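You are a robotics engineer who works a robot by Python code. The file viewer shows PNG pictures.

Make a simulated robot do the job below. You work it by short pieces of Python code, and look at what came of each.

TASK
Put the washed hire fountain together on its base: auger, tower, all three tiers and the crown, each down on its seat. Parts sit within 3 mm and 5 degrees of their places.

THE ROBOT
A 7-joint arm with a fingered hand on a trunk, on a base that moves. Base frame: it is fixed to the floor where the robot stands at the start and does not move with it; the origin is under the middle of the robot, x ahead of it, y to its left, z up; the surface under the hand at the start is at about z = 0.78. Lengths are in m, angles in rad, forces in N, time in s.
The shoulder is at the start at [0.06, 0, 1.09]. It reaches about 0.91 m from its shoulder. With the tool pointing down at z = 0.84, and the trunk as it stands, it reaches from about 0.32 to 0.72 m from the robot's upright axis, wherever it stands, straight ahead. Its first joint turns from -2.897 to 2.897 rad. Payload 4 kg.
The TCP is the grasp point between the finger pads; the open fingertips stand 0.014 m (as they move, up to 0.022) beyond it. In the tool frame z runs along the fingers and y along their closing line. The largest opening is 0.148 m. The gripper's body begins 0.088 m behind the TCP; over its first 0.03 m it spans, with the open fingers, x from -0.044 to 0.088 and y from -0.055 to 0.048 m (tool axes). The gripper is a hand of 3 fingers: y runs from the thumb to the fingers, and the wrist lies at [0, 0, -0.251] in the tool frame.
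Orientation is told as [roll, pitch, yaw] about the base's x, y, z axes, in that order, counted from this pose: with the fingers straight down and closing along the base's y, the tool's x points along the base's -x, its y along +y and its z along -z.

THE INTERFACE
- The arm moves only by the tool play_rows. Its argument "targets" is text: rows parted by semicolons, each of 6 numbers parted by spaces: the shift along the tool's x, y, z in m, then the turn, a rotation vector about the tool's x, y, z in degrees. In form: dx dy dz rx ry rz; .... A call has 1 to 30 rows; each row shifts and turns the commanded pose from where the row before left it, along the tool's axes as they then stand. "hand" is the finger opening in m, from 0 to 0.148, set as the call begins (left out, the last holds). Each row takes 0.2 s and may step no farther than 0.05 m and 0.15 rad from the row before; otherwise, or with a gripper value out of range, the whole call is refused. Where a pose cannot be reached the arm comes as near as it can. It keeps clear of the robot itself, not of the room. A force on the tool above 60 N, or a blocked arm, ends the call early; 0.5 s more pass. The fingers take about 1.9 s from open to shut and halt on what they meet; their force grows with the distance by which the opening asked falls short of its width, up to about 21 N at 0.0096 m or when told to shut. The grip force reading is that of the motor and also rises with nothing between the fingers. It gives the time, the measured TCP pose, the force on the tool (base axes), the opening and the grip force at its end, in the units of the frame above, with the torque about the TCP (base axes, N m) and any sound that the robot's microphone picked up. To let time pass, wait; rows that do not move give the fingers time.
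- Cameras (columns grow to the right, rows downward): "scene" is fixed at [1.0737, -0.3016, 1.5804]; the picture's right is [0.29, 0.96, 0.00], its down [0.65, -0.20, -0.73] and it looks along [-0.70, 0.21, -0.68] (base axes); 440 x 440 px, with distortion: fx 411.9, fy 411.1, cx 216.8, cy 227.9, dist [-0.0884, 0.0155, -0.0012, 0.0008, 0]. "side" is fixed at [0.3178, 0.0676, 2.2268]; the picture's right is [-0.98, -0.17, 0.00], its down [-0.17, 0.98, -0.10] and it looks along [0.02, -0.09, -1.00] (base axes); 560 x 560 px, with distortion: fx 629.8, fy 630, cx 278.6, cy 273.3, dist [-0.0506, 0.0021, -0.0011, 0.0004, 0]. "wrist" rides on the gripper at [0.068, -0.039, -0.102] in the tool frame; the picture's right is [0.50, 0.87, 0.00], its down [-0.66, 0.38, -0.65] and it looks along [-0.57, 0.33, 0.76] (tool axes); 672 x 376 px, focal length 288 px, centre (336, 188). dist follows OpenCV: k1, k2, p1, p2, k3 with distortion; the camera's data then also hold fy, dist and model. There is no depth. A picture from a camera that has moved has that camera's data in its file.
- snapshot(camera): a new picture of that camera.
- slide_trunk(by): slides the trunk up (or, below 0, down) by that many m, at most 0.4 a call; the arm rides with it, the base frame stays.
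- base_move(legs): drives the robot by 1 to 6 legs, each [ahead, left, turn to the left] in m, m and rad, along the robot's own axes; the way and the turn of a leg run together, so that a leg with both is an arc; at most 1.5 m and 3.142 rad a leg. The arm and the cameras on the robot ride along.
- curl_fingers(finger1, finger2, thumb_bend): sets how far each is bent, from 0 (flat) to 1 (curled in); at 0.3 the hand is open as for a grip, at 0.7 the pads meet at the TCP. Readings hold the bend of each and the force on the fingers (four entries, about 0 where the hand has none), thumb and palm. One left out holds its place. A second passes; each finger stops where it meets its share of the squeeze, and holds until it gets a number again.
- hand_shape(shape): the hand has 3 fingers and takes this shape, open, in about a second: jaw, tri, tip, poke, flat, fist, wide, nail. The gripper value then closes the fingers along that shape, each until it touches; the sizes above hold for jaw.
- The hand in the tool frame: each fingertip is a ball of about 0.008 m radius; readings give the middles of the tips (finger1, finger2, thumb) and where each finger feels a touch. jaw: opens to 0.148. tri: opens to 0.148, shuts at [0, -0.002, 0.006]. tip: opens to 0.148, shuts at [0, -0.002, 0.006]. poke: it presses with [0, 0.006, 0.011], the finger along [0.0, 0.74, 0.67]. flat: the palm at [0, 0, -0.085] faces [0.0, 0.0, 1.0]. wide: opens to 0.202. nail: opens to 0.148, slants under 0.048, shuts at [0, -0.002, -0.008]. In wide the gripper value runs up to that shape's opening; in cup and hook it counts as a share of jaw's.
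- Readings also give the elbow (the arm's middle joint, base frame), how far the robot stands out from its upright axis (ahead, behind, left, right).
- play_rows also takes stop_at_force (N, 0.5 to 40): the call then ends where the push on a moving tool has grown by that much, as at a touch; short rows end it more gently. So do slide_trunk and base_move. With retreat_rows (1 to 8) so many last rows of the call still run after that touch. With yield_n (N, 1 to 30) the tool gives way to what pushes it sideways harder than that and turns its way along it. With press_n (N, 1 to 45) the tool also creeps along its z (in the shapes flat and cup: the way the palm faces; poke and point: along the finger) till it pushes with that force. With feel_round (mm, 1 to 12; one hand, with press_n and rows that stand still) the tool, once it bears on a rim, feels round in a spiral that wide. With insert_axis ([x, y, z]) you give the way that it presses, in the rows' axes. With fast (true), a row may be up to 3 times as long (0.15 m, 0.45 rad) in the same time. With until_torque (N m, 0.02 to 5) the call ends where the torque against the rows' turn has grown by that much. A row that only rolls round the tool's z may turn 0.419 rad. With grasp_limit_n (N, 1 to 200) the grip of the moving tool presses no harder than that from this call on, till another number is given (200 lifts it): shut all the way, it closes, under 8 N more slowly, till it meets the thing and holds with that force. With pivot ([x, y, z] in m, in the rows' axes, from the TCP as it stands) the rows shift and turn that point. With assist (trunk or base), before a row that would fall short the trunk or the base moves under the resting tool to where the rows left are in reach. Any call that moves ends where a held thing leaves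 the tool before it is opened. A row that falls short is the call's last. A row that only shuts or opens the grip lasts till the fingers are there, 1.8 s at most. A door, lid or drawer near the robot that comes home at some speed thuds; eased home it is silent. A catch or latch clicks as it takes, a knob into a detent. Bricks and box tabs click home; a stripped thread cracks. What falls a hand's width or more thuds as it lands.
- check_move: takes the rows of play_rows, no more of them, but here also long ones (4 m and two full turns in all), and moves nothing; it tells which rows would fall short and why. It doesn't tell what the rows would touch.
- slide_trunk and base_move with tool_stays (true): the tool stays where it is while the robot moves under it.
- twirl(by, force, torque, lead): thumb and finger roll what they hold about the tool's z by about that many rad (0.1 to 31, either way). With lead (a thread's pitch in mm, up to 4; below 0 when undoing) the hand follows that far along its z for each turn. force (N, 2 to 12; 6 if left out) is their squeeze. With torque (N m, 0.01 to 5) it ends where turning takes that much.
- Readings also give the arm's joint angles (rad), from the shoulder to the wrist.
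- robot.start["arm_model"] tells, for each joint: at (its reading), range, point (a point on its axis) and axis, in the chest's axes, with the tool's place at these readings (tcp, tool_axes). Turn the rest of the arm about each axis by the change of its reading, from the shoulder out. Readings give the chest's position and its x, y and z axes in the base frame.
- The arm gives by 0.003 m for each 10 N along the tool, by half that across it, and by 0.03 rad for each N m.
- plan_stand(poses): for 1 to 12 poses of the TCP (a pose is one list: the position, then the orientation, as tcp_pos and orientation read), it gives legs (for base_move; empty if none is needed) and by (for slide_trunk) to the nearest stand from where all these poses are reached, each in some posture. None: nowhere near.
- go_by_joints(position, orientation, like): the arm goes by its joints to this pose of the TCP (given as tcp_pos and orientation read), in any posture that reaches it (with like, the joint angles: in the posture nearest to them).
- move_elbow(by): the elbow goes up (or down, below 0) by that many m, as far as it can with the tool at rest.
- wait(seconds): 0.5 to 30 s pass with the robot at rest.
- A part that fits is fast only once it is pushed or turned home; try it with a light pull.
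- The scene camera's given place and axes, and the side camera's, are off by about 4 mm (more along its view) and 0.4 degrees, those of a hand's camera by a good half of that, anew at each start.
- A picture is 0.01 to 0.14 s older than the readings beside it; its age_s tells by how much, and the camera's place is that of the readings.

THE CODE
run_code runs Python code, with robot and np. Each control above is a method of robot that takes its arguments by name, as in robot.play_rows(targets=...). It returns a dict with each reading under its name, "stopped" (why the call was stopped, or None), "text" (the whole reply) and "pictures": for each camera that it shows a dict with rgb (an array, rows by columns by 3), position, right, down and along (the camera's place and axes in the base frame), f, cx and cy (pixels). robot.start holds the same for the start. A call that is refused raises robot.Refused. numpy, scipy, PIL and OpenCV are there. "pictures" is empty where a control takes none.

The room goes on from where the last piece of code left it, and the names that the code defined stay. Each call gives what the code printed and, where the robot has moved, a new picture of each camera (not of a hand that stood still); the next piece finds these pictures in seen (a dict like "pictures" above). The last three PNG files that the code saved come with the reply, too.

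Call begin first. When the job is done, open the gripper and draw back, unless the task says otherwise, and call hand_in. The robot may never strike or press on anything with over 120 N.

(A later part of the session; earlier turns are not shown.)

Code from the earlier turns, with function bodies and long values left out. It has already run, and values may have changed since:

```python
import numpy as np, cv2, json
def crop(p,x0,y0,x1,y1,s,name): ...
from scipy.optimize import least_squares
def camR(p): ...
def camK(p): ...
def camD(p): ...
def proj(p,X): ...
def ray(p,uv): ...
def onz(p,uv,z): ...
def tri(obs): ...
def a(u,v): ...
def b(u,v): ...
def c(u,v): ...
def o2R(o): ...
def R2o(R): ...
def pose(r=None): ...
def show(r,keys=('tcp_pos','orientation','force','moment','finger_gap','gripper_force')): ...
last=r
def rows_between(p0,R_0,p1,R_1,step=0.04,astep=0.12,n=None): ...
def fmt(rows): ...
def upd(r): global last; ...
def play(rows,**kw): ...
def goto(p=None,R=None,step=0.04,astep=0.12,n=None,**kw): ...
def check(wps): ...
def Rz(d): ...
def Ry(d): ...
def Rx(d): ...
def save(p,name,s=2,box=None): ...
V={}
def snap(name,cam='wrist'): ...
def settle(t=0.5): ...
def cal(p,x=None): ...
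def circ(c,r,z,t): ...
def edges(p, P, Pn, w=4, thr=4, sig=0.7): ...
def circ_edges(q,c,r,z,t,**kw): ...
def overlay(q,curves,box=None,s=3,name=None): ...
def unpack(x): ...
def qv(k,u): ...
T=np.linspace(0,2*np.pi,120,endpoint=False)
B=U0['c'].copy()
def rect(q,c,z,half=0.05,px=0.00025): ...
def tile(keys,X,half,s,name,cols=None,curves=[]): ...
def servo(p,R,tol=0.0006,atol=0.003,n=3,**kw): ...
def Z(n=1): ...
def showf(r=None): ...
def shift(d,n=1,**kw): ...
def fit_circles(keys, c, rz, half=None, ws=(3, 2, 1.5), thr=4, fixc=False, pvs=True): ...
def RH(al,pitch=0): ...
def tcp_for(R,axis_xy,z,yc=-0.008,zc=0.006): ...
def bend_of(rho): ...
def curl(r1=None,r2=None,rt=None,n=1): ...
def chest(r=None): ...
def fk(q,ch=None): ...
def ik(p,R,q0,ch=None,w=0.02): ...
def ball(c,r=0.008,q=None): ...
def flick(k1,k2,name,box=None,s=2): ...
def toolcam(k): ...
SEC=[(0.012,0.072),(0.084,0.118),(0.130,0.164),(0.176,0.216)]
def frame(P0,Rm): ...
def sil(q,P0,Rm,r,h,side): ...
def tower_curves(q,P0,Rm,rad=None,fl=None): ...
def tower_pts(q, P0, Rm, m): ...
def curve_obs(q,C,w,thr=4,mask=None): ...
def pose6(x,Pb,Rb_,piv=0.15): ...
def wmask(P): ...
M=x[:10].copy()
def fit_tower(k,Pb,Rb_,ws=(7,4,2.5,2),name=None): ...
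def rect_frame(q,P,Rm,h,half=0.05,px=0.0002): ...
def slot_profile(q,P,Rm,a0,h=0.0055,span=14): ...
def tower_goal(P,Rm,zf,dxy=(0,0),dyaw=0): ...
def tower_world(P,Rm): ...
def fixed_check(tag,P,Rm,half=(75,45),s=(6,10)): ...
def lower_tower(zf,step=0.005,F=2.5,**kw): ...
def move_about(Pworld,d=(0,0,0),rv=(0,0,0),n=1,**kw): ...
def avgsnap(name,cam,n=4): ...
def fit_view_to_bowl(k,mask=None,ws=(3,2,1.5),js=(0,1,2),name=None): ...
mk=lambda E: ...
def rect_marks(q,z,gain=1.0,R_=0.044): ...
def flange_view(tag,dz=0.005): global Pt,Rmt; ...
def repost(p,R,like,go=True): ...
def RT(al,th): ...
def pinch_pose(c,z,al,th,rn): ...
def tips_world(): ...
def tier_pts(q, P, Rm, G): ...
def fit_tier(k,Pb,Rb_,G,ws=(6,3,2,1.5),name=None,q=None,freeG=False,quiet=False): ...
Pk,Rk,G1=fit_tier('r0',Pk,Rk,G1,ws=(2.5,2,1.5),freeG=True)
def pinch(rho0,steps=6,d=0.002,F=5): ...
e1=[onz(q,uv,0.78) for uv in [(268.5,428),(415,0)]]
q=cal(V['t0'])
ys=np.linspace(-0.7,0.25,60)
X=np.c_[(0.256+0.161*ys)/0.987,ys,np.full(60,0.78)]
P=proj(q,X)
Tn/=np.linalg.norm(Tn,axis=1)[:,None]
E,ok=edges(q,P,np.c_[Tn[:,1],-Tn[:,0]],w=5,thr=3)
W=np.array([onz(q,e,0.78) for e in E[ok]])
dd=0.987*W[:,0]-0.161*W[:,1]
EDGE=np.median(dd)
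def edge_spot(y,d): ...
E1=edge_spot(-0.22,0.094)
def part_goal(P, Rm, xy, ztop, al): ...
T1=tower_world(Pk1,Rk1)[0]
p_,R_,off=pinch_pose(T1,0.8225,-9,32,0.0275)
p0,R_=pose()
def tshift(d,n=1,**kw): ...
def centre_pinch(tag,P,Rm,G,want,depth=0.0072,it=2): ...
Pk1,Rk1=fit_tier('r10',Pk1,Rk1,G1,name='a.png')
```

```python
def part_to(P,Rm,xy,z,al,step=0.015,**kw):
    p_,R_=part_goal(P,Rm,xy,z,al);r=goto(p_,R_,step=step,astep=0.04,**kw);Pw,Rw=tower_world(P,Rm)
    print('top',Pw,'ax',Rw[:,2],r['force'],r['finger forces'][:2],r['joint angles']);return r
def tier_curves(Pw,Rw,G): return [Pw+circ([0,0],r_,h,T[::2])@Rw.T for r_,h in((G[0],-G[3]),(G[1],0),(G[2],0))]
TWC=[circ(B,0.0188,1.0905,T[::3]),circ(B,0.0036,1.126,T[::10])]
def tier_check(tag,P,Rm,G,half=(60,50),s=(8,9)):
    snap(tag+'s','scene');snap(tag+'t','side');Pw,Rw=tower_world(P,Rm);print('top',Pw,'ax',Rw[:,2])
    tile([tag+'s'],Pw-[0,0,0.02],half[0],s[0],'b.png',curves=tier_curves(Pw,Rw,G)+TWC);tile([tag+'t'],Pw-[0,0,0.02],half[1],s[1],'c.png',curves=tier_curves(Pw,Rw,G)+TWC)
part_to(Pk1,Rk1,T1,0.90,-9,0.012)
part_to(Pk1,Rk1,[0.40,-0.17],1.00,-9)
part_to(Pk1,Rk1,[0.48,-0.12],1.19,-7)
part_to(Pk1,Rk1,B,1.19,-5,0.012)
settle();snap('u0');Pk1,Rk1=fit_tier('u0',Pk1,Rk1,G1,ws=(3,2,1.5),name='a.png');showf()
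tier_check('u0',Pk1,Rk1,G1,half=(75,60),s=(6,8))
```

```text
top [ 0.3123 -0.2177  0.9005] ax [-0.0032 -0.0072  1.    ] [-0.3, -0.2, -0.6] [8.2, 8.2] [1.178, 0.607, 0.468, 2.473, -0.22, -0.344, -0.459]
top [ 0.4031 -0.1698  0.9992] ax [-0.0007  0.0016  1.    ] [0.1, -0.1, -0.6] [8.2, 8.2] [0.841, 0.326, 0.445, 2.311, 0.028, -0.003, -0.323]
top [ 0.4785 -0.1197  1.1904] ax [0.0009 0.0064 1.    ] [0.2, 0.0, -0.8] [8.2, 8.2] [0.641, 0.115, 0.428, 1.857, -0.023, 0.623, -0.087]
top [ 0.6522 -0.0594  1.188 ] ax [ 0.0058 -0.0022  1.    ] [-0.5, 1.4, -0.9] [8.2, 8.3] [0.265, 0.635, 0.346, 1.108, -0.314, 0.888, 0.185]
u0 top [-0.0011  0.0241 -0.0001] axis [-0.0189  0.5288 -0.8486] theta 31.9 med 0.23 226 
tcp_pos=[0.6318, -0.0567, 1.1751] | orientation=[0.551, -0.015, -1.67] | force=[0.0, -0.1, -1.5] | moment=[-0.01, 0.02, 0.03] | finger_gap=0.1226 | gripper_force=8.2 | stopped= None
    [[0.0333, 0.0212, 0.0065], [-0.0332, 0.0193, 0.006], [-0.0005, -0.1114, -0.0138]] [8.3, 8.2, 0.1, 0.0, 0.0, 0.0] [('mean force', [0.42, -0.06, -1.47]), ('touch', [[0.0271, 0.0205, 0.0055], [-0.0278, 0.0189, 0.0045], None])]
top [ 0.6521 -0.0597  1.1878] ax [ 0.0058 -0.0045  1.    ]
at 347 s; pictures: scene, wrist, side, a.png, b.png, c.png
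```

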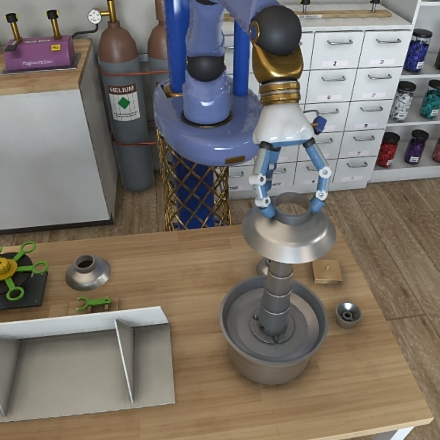

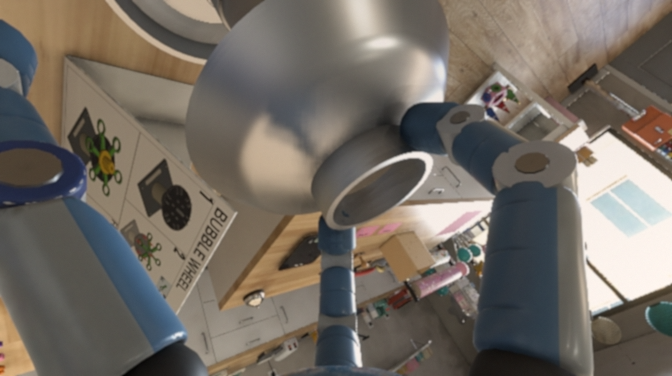

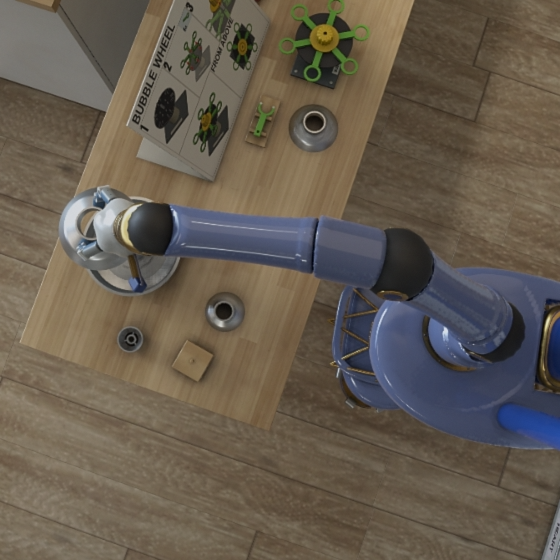

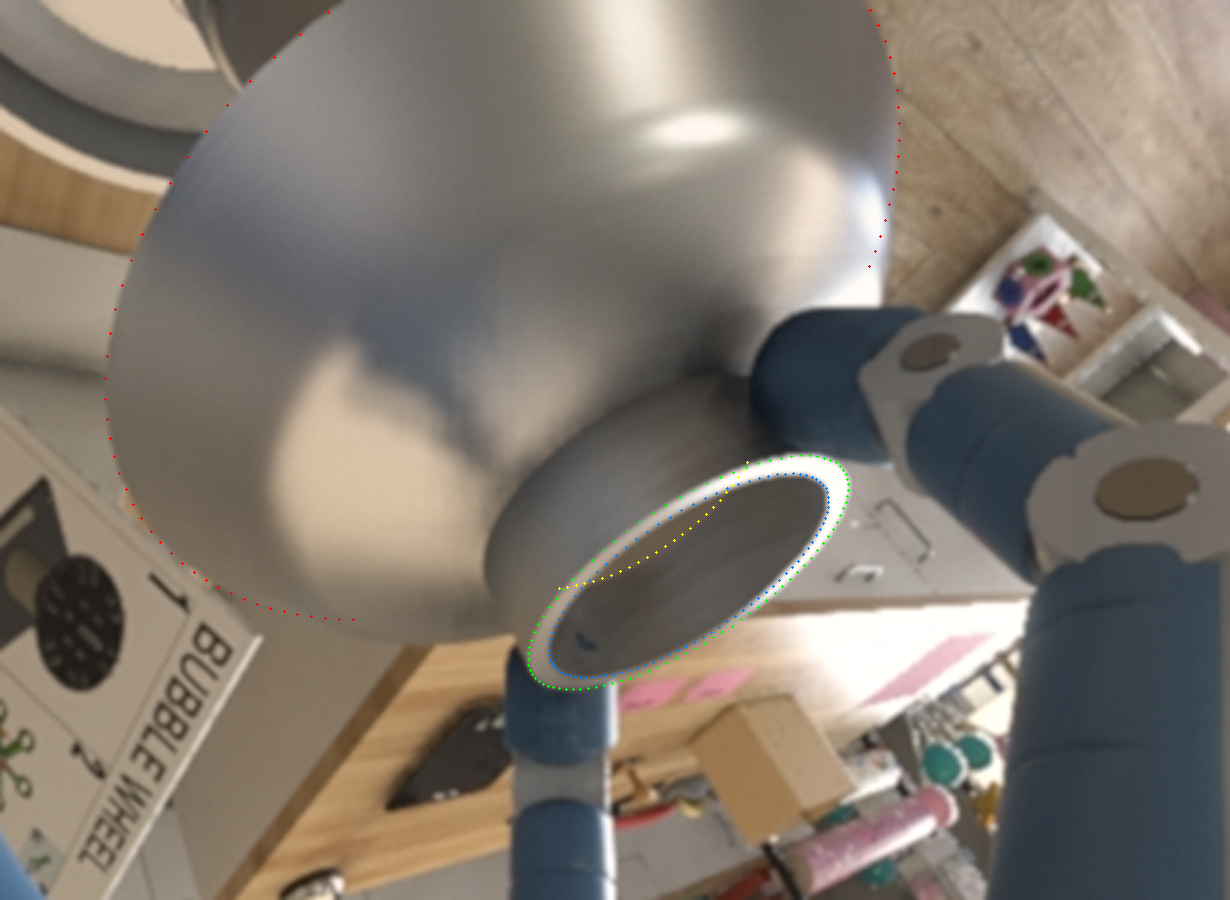

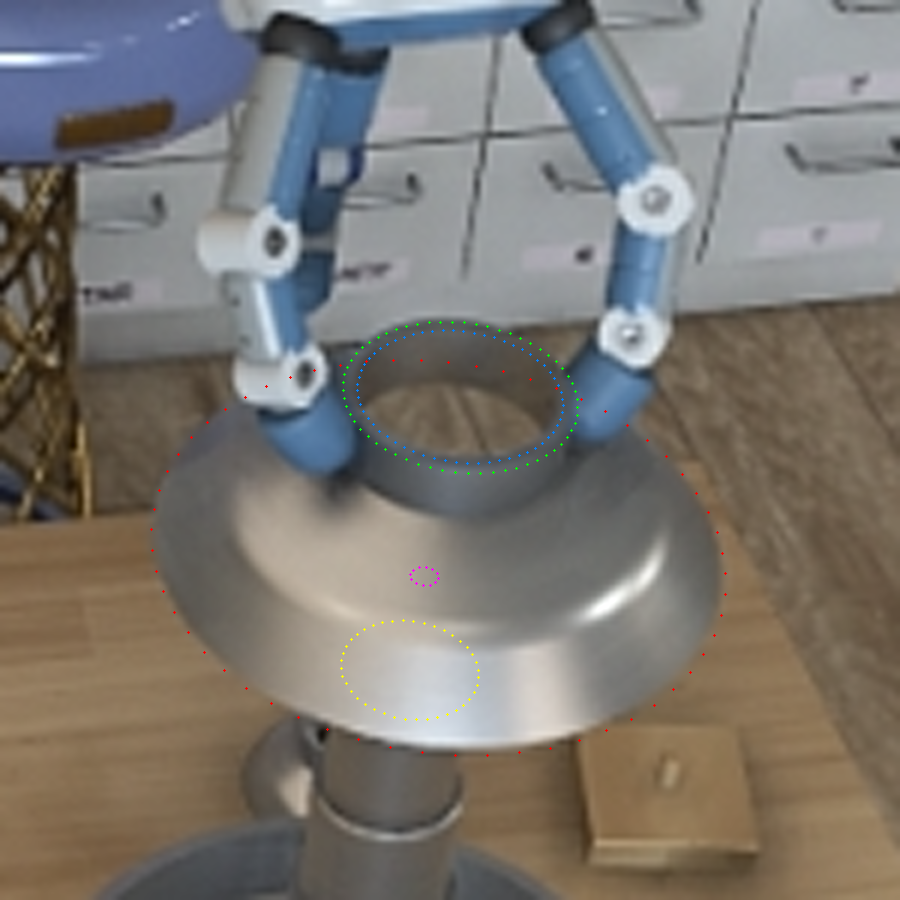

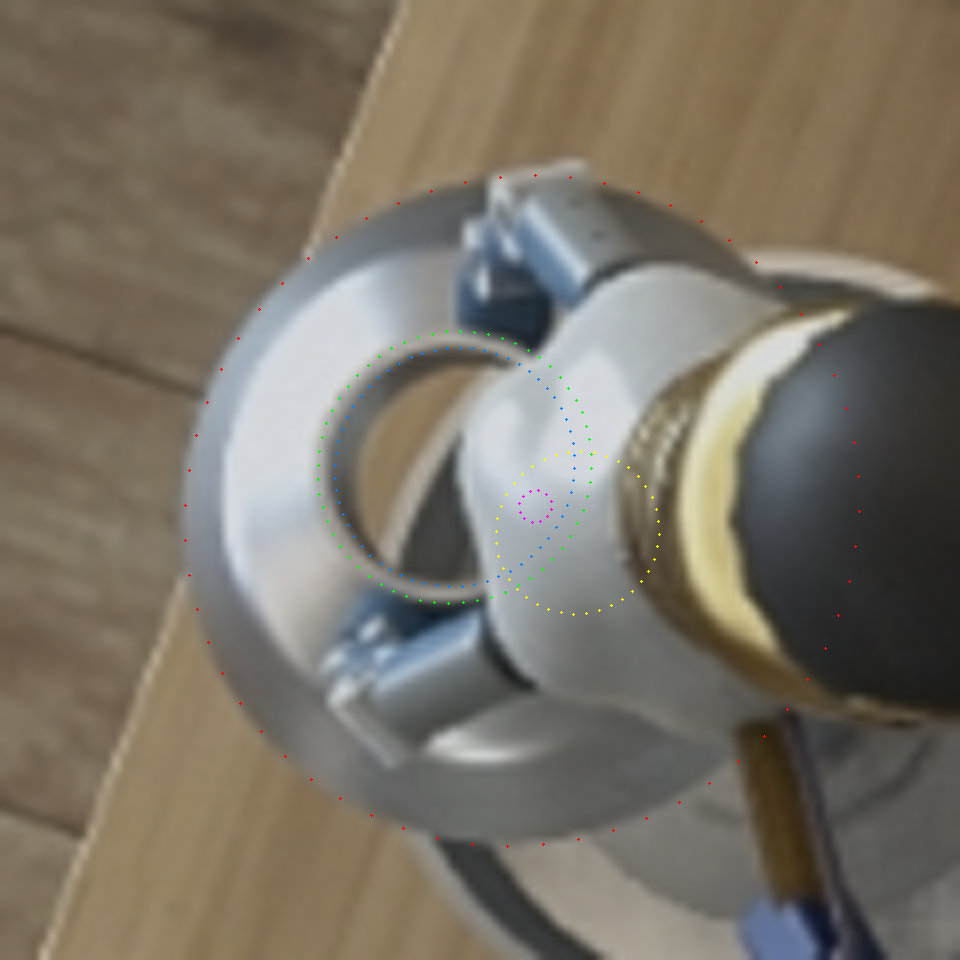

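```python
for z in (1.15,1.12,1.09,1.068):
    r=part_to(Pk1,Rk1,B,z,-5,0.005)
    if abs(r['force'][2]+1.3)>2.2: print('force!');break
settle();showf();snap('u1');Pk1,Rk1=fit_tier('u1',Pk1,Rk1,G1,ws=(2,1.5))
def tower_in_tool(tag,hmin,ws=(6,3,2,1.5),name=None):
    # fit the standing tower's x,y from its outline above height hmin (m over its foot)
    q=toolcam(tag);p0,R_=V[tag]['tcp'],V[tag]['Rt'];Pb=R_.T@(np.r_[B,0.870]-p0);Rm=R_.T;x=np.zeros(2)
    def pts(x):
        C=[]
        for (h0,h1),r_ in zip(SEC,M[:4]):
            if h1-max(h0,hmin)>0.004:
                for sd in(-1,1): C.append(sil(q,Pb+Rm@np.r_[x,0],Rm,r_,np.linspace(max(h0,hmin),h1,25),sd))
        return C
    for w in ws:
        O=curve_obs(q,pts(x),w,thr=3)
        s=least_squares(lambda x:np.concatenate([(((proj(q,X)-E)*N).sum(1))[ok] for X,(ok,E,N) in zip(pts(x),O)]),x,loss='cauchy',f_scale=max(0.4,w/4),x_scale=0.001);x=s.x
    print('tower seen at',B+x,'n',len(s.fun),'med',np.median(np.abs(s.fun)).round(2))
    if name: overlay(q,pts(x),s=2,name=name)
    return B+x
Pw,_=tower_world(Pk1,Rk1);Bs=tower_in_tool('u1',Pw[2]-0.870+0.004,name='a.png');print('tier - tower',Pw[:2]-Bs)
tier_check('u1',Pk1,Rk1,G1,half=(75,50),s=(6,9))
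```

```text
top [ 0.6547 -0.0625  1.1518] ax [-0.001  -0.0028  1.    ] [0.1, 0.0, -1.6] [8.3, 8.2] [0.274, 0.644, 0.33, 1.21, -0.323, 0.77, 0.192]
top [ 0.6502 -0.0612  1.1192] ax [-0.     -0.0029  1.    ] [0.3, 0.8, -1.0] [8.1, 8.3] [0.262, 0.656, 0.304, 1.286, -0.34, 0.681, 0.23]
top [ 0.6536 -0.0617  1.0897] ax [-0.     -0.0029  1.    ] [-0.4, 0.7, -0.2] [8.2, 8.2] [0.251, 0.691, 0.283, 1.318, -0.353, 0.614, 0.246]
top [ 0.6528 -0.0626  1.0669] ax [0.0018 0.0049 1.    ] [-0.2, 0.5, -1.4] [8.2, 8.2] [0.236, 0.712, 0.258, 1.351, -0.37, 0.564, 0.265]
tcp_pos=[0.6324, -0.0597, 1.0542] | orientation=[0.556, -0.024, -1.67] | force=[-0.7, -0.4, -1.9] | moment=[0.03, 0.06, -0.01] | finger_gap=0.1226 | gripper_force=8.8 | stopped= None
    [[0.0333, 0.0212, 0.0065], [-0.0332, 0.0193, 0.006], [-0.0005, -0.1114, -0.0138]] [8.2, 8.2, 0.0, 0.0, 0.1, 0.0] [('mean force', [-0.33, 0.3, -1.21]), ('touch', [[0.0275, 0.0214, 0.0062], [-0.0275, 0.0191, 0.0043], None])]
u1 top [-0.0012  0.0241  0.    ] axis [-0.0231  0.5304 -0.8474] theta 32.0 med 0.23 180 
tower seen at [ 0.6502 -0.0616] n 43 med 0.11
tier - tower [ 0.0025 -0.001 ]
top [ 0.6527 -0.0626  1.0669] ax [0.0033 0.0006 1.    ]
at 354 s; pictures: scene, wrist, side, a.png, b.png, c.png
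```

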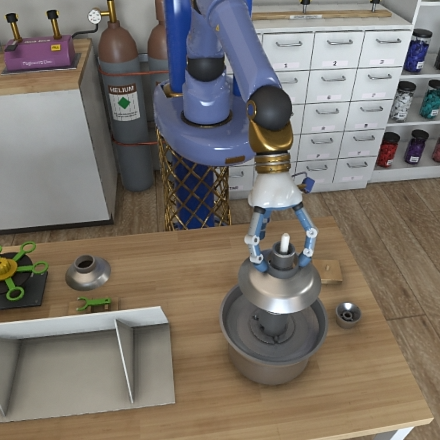

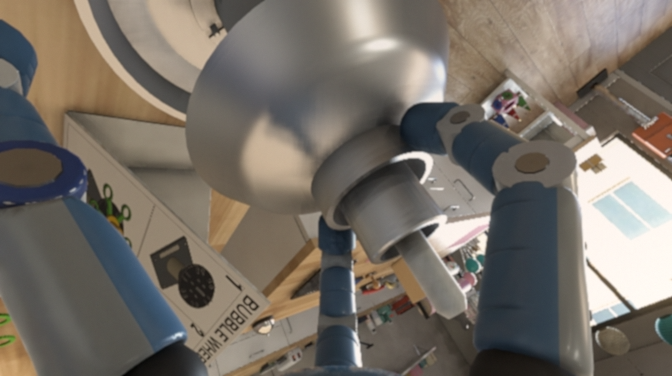

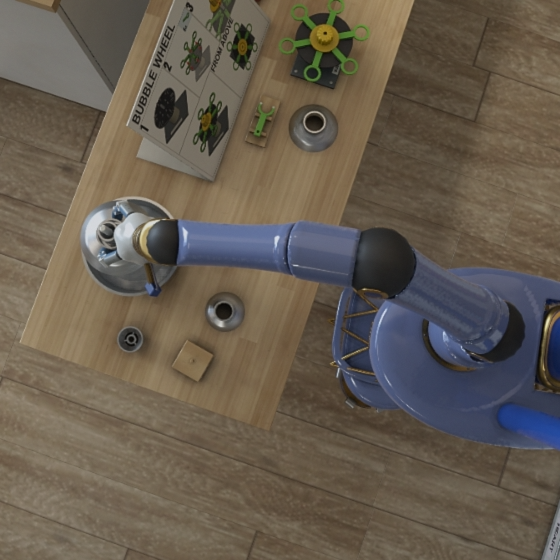

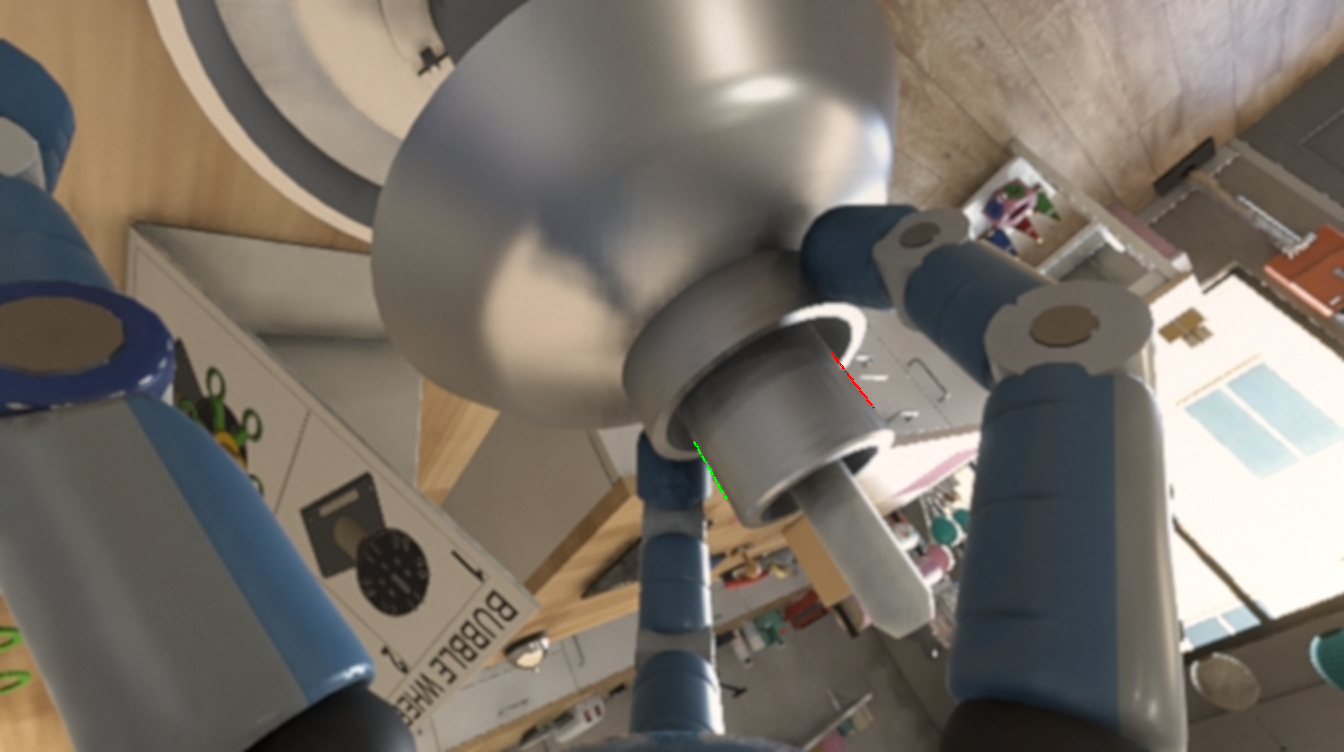

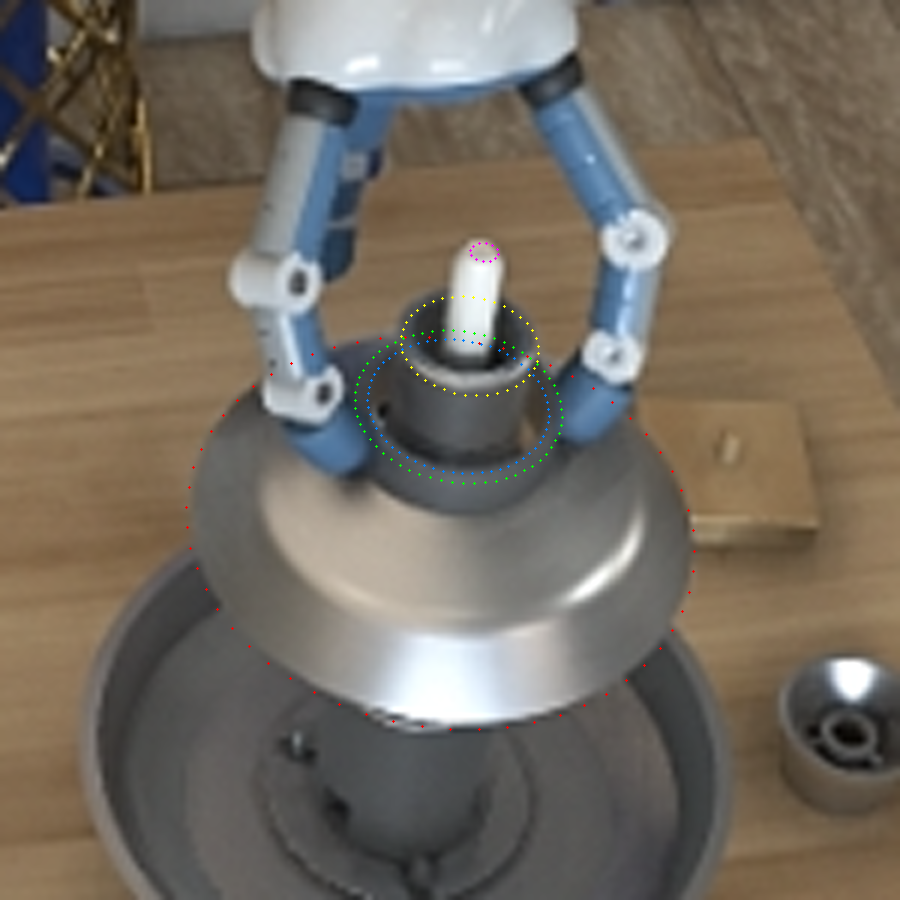

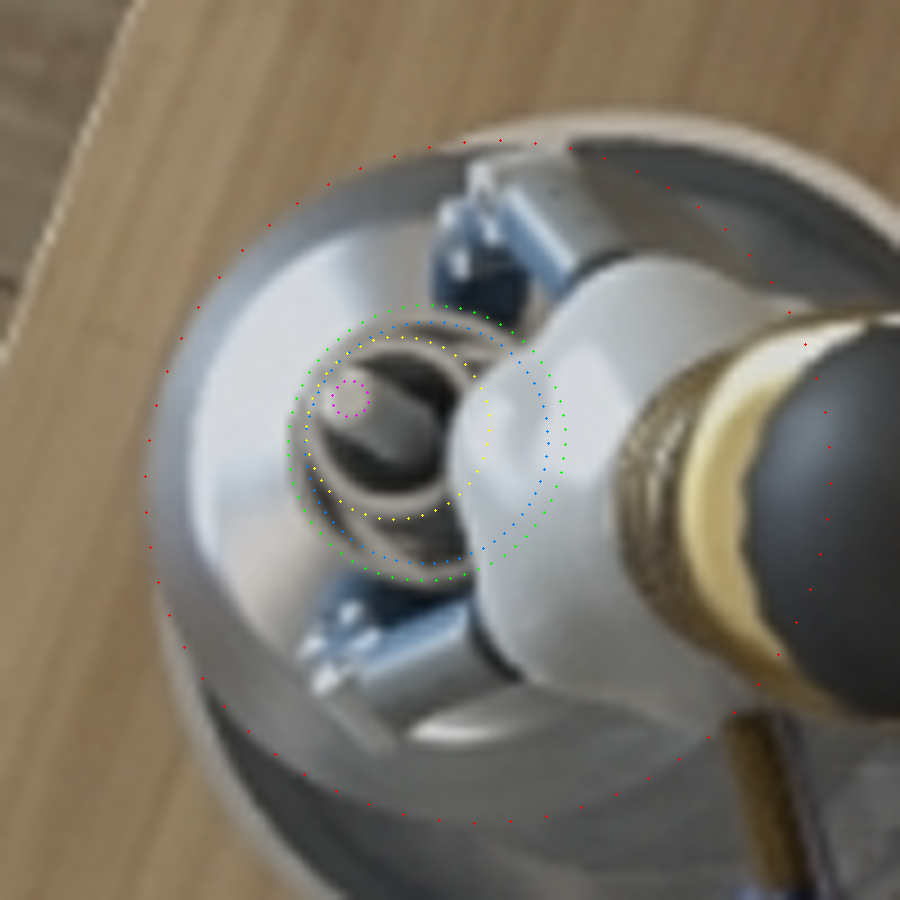

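```python
def down(dz,step=0.004,lim=2.0,W=-1.3):
    n=int(np.ceil(dz/0.008))
    for i in range(n):
        r=shift([0,0,-dz/n],max(1,int(np.ceil(dz/n/step))))
        f=np.array(r['force'])-[0,0,W]
        if np.linalg.norm(f)>lim:
            r=settle();f=np.array(r['mean force'])-[0,0,W]
            if np.linalg.norm(f)>lim*0.6: print('force',f);return False
    return True
down(0.046);settle();showf();snap('u2');Pk1,Rk1=fit_tier('u2',Pk1,Rk1,G1,ws=(2,1.5))
Pw,_=tower_world(Pk1,Rk1);Bs=tower_in_tool('u2',Pw[2]-0.870+0.004,name='a.png');print('tier - tower',Pw[:2]-Bs)
tier_check('u2',Pk1,Rk1,G1,half=(75,50),s=(6,9))
```

```text
tcp_pos=[0.6328, -0.0606, 1.0079] | orientation=[0.556, -0.024, -1.67] | force=[-0.6, -0.5, -1.2] | moment=[0.0, 0.04, 0.01] | finger_gap=0.1226 | gripper_force=7.9 | stopped= None
    [[0.0333, 0.0212, 0.0065], [-0.0332, 0.0193, 0.006], [-0.0005, -0.1114, -0.0138]] [8.2, 8.2, 0.0, 0.0, 0.0, 0.1] [('mean force', [0.03, 0.24, -1.54]), ('touch', [[0.0271, 0.0207, 0.0064], [-0.028, 0.0191, 0.0043], None])]
u2 top [-0.0011  0.0241 -0.0001] axis [-0.0228  0.5295 -0.848 ] theta 32.0 med 0.25 161 
tower seen at [ 0.6497 -0.0619] n 71 med 0.31
tier - tower [ 0.0034 -0.0015]
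top [ 0.6531 -0.0634  1.0207] ax [0.0022 0.001  1.    ]
at 360 s; pictures: scene, wrist, side, a.png, b.png, c.png
```

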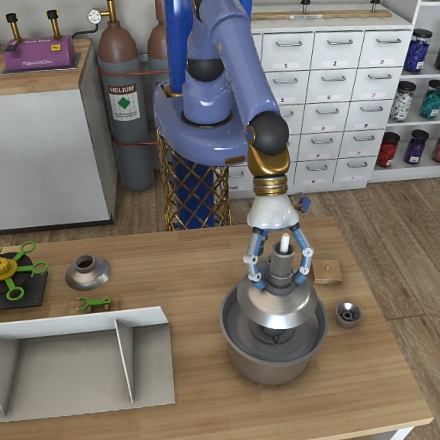

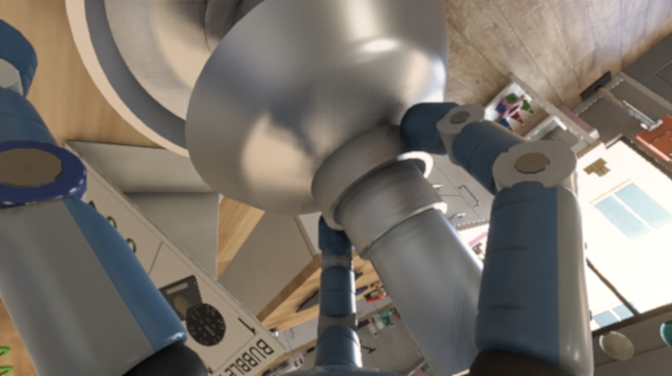

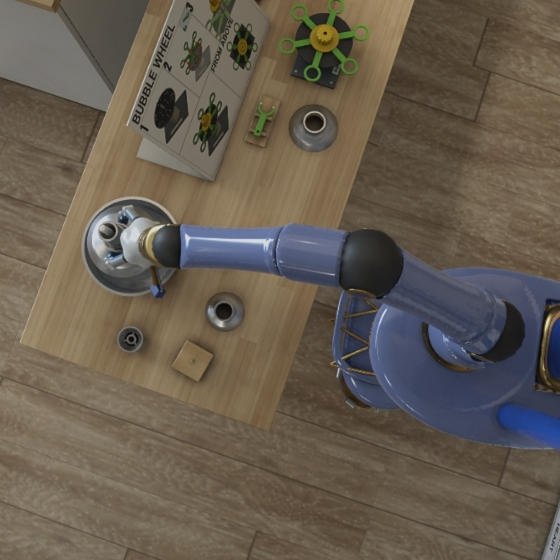

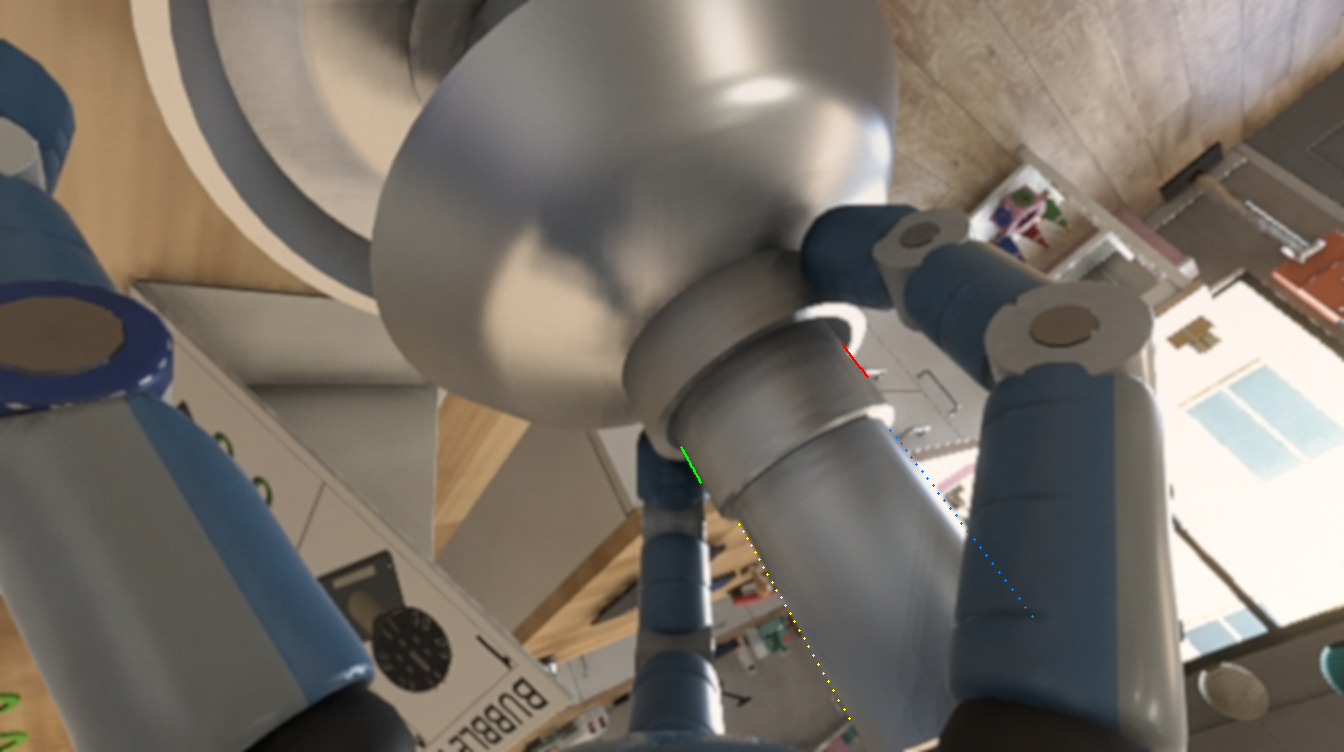

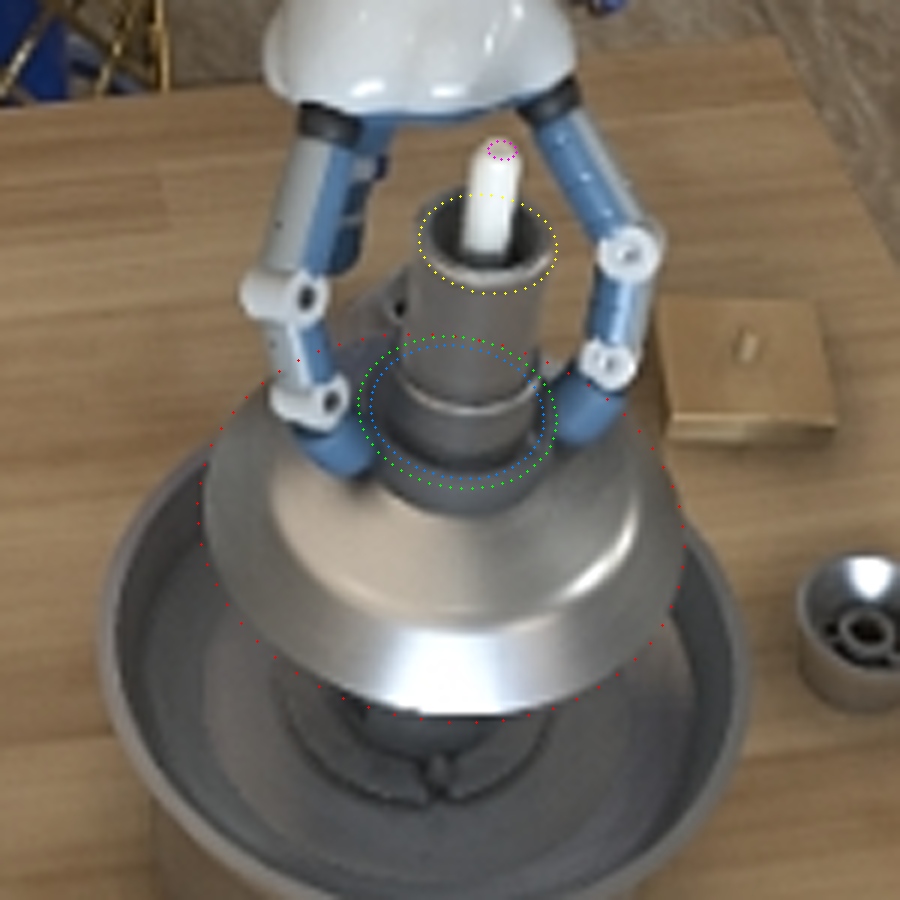

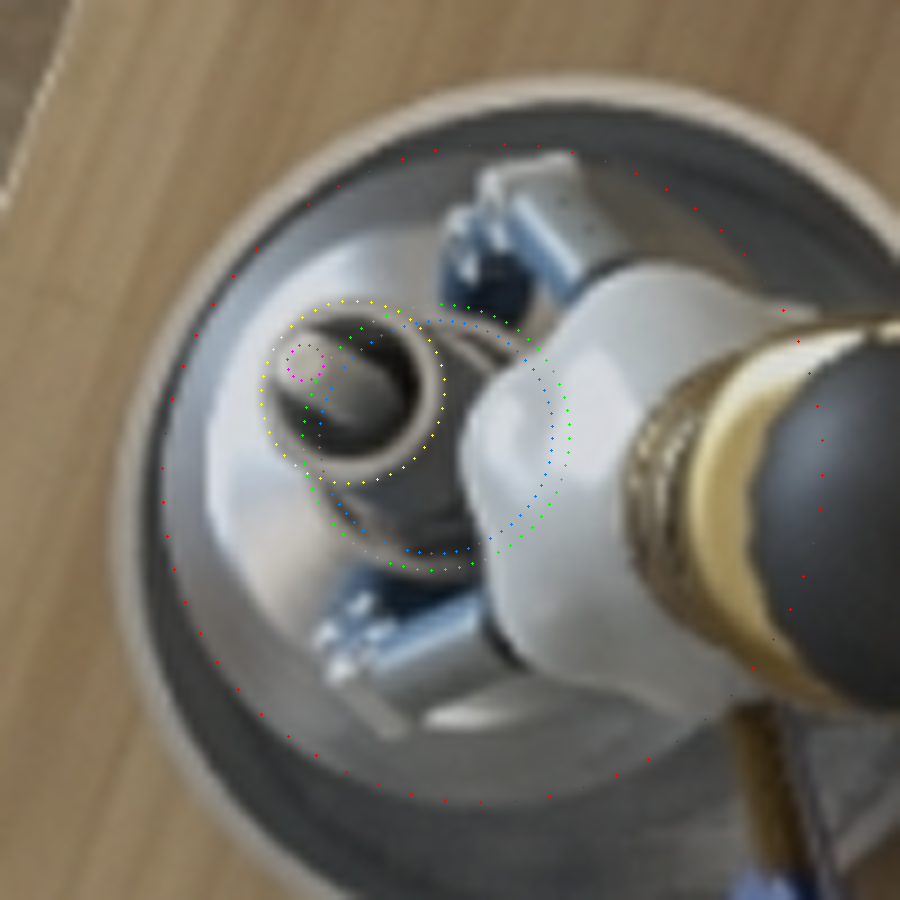

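```python
shift([-0.0015,-0.0002,0]);settle()
def creep(zend,P,Rm,W=-1.35,dz=0.004,lim=1.2):
    while True:
        shift([0,0,-dz],2);r=settle();Pw,_=tower_world(P,Rm);f=np.array(r['mean force'])-[0,0,W]
        print(Pw.round(4),f.round(2),r['finger forces'])
        if f[2]>lim or np.hypot(*f[:2])>2 or Pw[2]<zend: return f
f=creep(0.992,Pk1,Rk1)
snap('u3');Pk1,Rk1=fit_tier('u3',Pk1,Rk1,G1,ws=(2,1.5),name='a.png')
tier_check('u3',Pk1,Rk1,G1,half=(75,50),s=(6,9))
```

```text
[ 0.6517 -0.0627  1.0171] [0.18 0.05 0.19] [8.2, 8.2, 0.0, 0.1, 0.0, 0.0]
[ 0.6505 -0.0622  1.0138] [-0.06  0.19  0.04] [8.1, 8.2, 0.0, 0.0, 0.0, 0.1]
[ 0.6516 -0.0631  1.0091] [ 0.8   0.4  -0.12] [8.2, 8.0, 0.0, 0.1, 0.1, 0.0]
[ 0.6508 -0.0639  1.0057] [1.75 0.24 0.73] [7.1, 6.2, 0.0, 0.0, 0.0, 0.1]
[ 0.65   -0.0638  1.0025] [-0.43  0.65 -0.48] [7.0, 6.3, 0.0, 0.1, 0.1, 0.0]
[ 0.6516 -0.0631  0.9979] [-0.18  0.43  0.53] [6.9, 6.4, 0.0, 0.1, 0.1, 0.1]
[ 0.6503 -0.0641  0.9926] [0.22 0.19 0.14] [6.7, 6.3, 0.0, 0.0, 0.1, 0.0]
[ 0.65   -0.0625  0.988 ] [ 0.08 -0.16  0.  ] [6.7, 6.6, 0.0, 0.0, 0.1, 0.0]
u3 top [-0.001   0.0248  0.0004] axis [-0.0242  0.5313 -0.8468] theta 32.1 med 0.31 134 
top [ 0.6508 -0.0625  0.988 ] ax [ 0.0043 -0.0006  1.    ]
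at 371 s; pictures: scene, wrist, side, a.png, b.png, c.png
```

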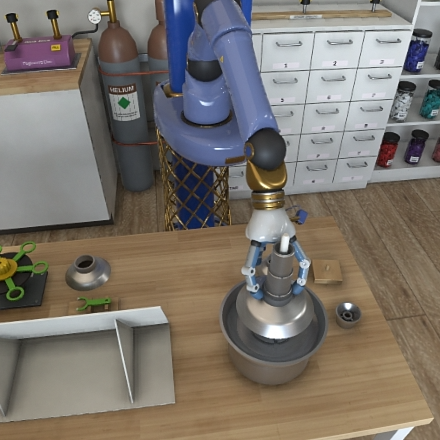

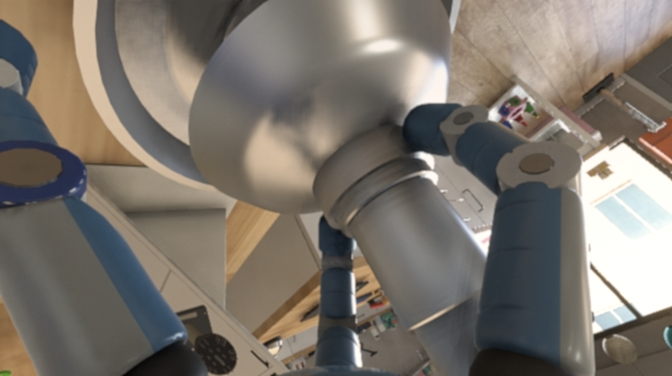

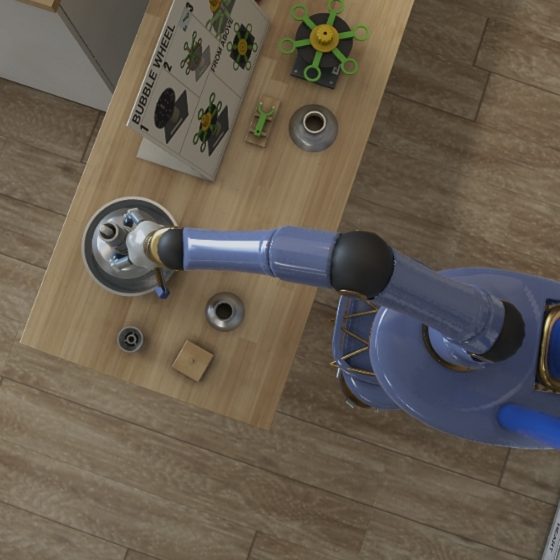

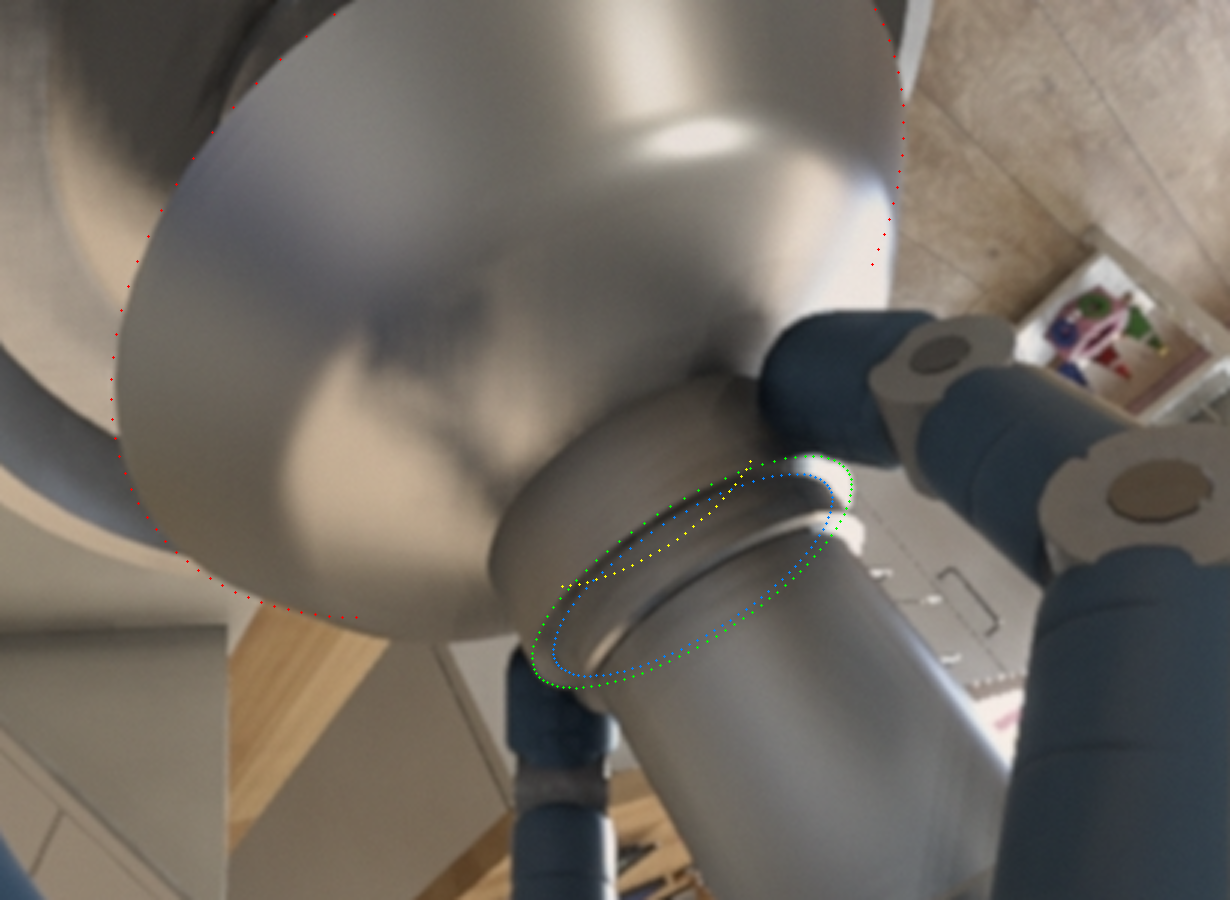

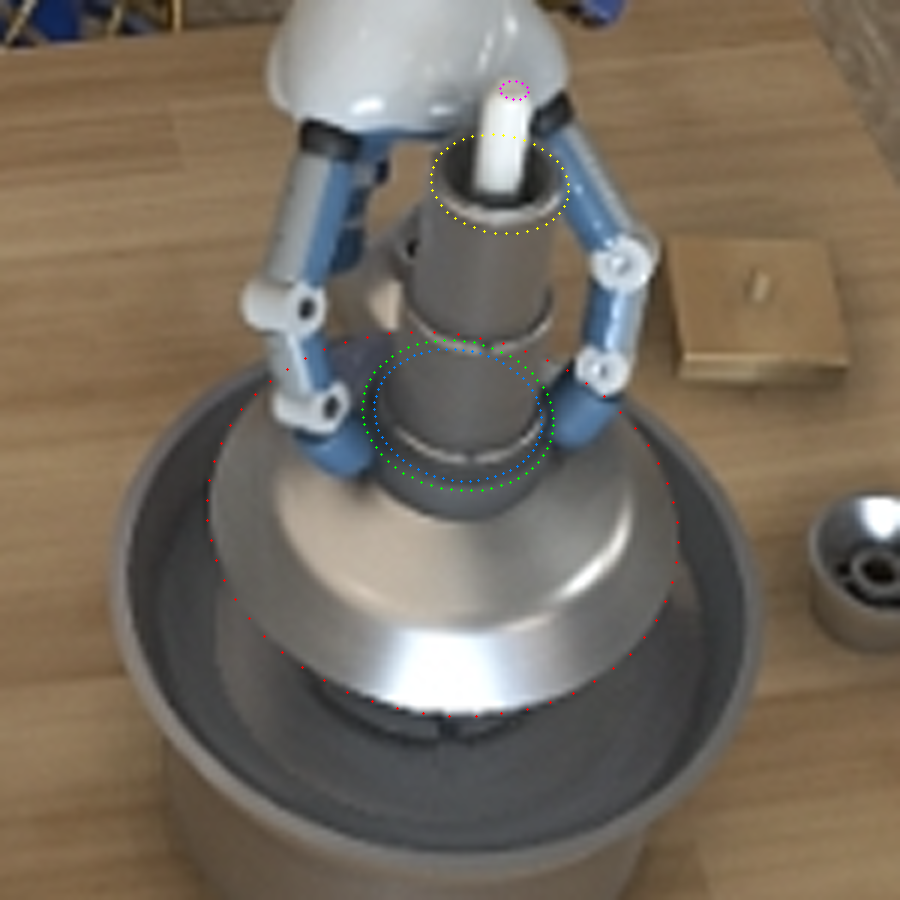

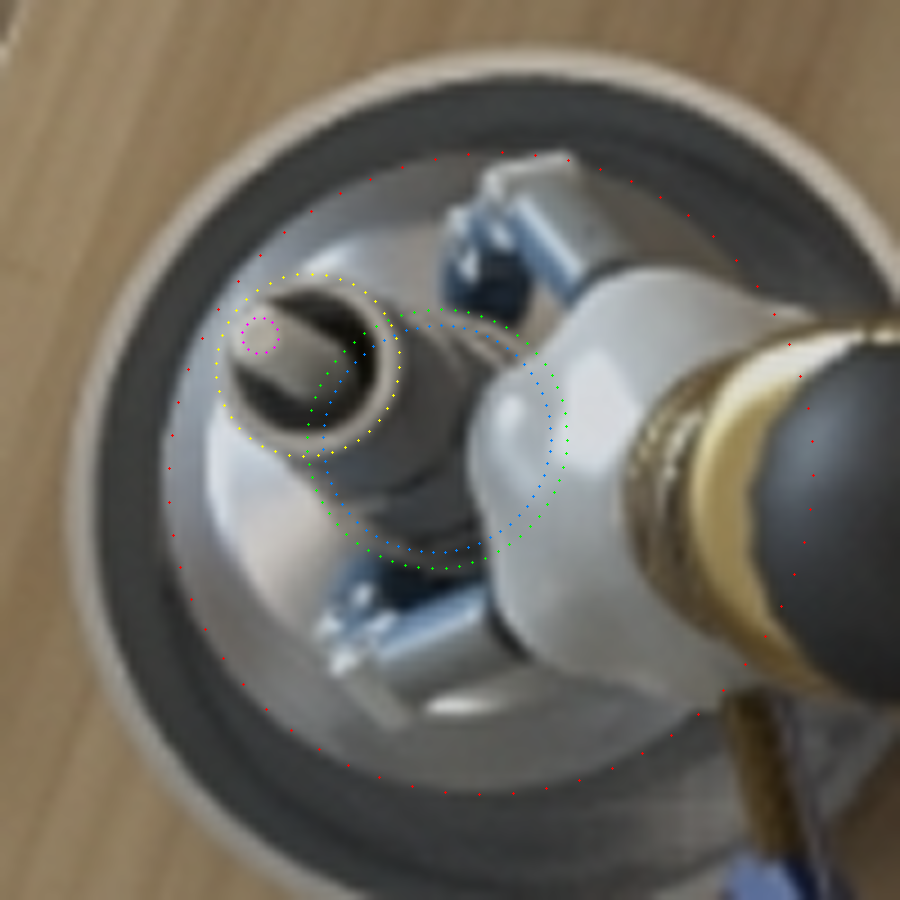

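```python
shift([0.0006,0,0])
f=creep(0.960,Pk1,Rk1,dz=0.003,lim=1.5);print(tips_world())
snap('u4');Pk1,Rk1=fit_tier('u4',Pk1,Rk1,G1,ws=(2,1.5),name='a.png')
tier_check('u4',Pk1,Rk1,G1,half=(75,50),s=(6,9))
```

```text
[ 0.6518 -0.063   0.9863] [-0.52  0.28  0.11] [6.8, 6.5, 0.1, 0.0, 0.0, 0.1]
[ 0.6515 -0.0638  0.9825] [-0.61  0.88 -0.09] [7.0, 6.3, 0.1, 0.0, 0.0, 0.0]
[ 0.6525 -0.0632  0.9807] [-0.43  1.05  0.38] [7.1, 6.3, 0.0, 0.1, 0.0, 0.1]
[ 0.6528 -0.0627  0.9774] [0.57 0.24 0.03] [5.4, 4.9, 0.0, 0.1, 0.0, 0.0]
[ 0.6518 -0.0641  0.9756] [1.33 0.27 1.97] [6.7, 5.2, 0.0, 0.0, 0.1, 0.0]
[[ 0.6526 -0.029   0.964 ]
 [ 0.6445 -0.0958  0.965 ]
 [ 0.5293 -0.0529  0.9156]]
u4 top [-0.0013  0.0245 -0.0001] axis [-0.006   0.5132 -0.8583] theta 30.9 med 0.28 57 
top [ 0.6514 -0.0643  0.9759] ax [-0.0163  0.0197  0.9997]
at 378 s; pictures: scene, wrist, side, a.png, b.png, c.png
```

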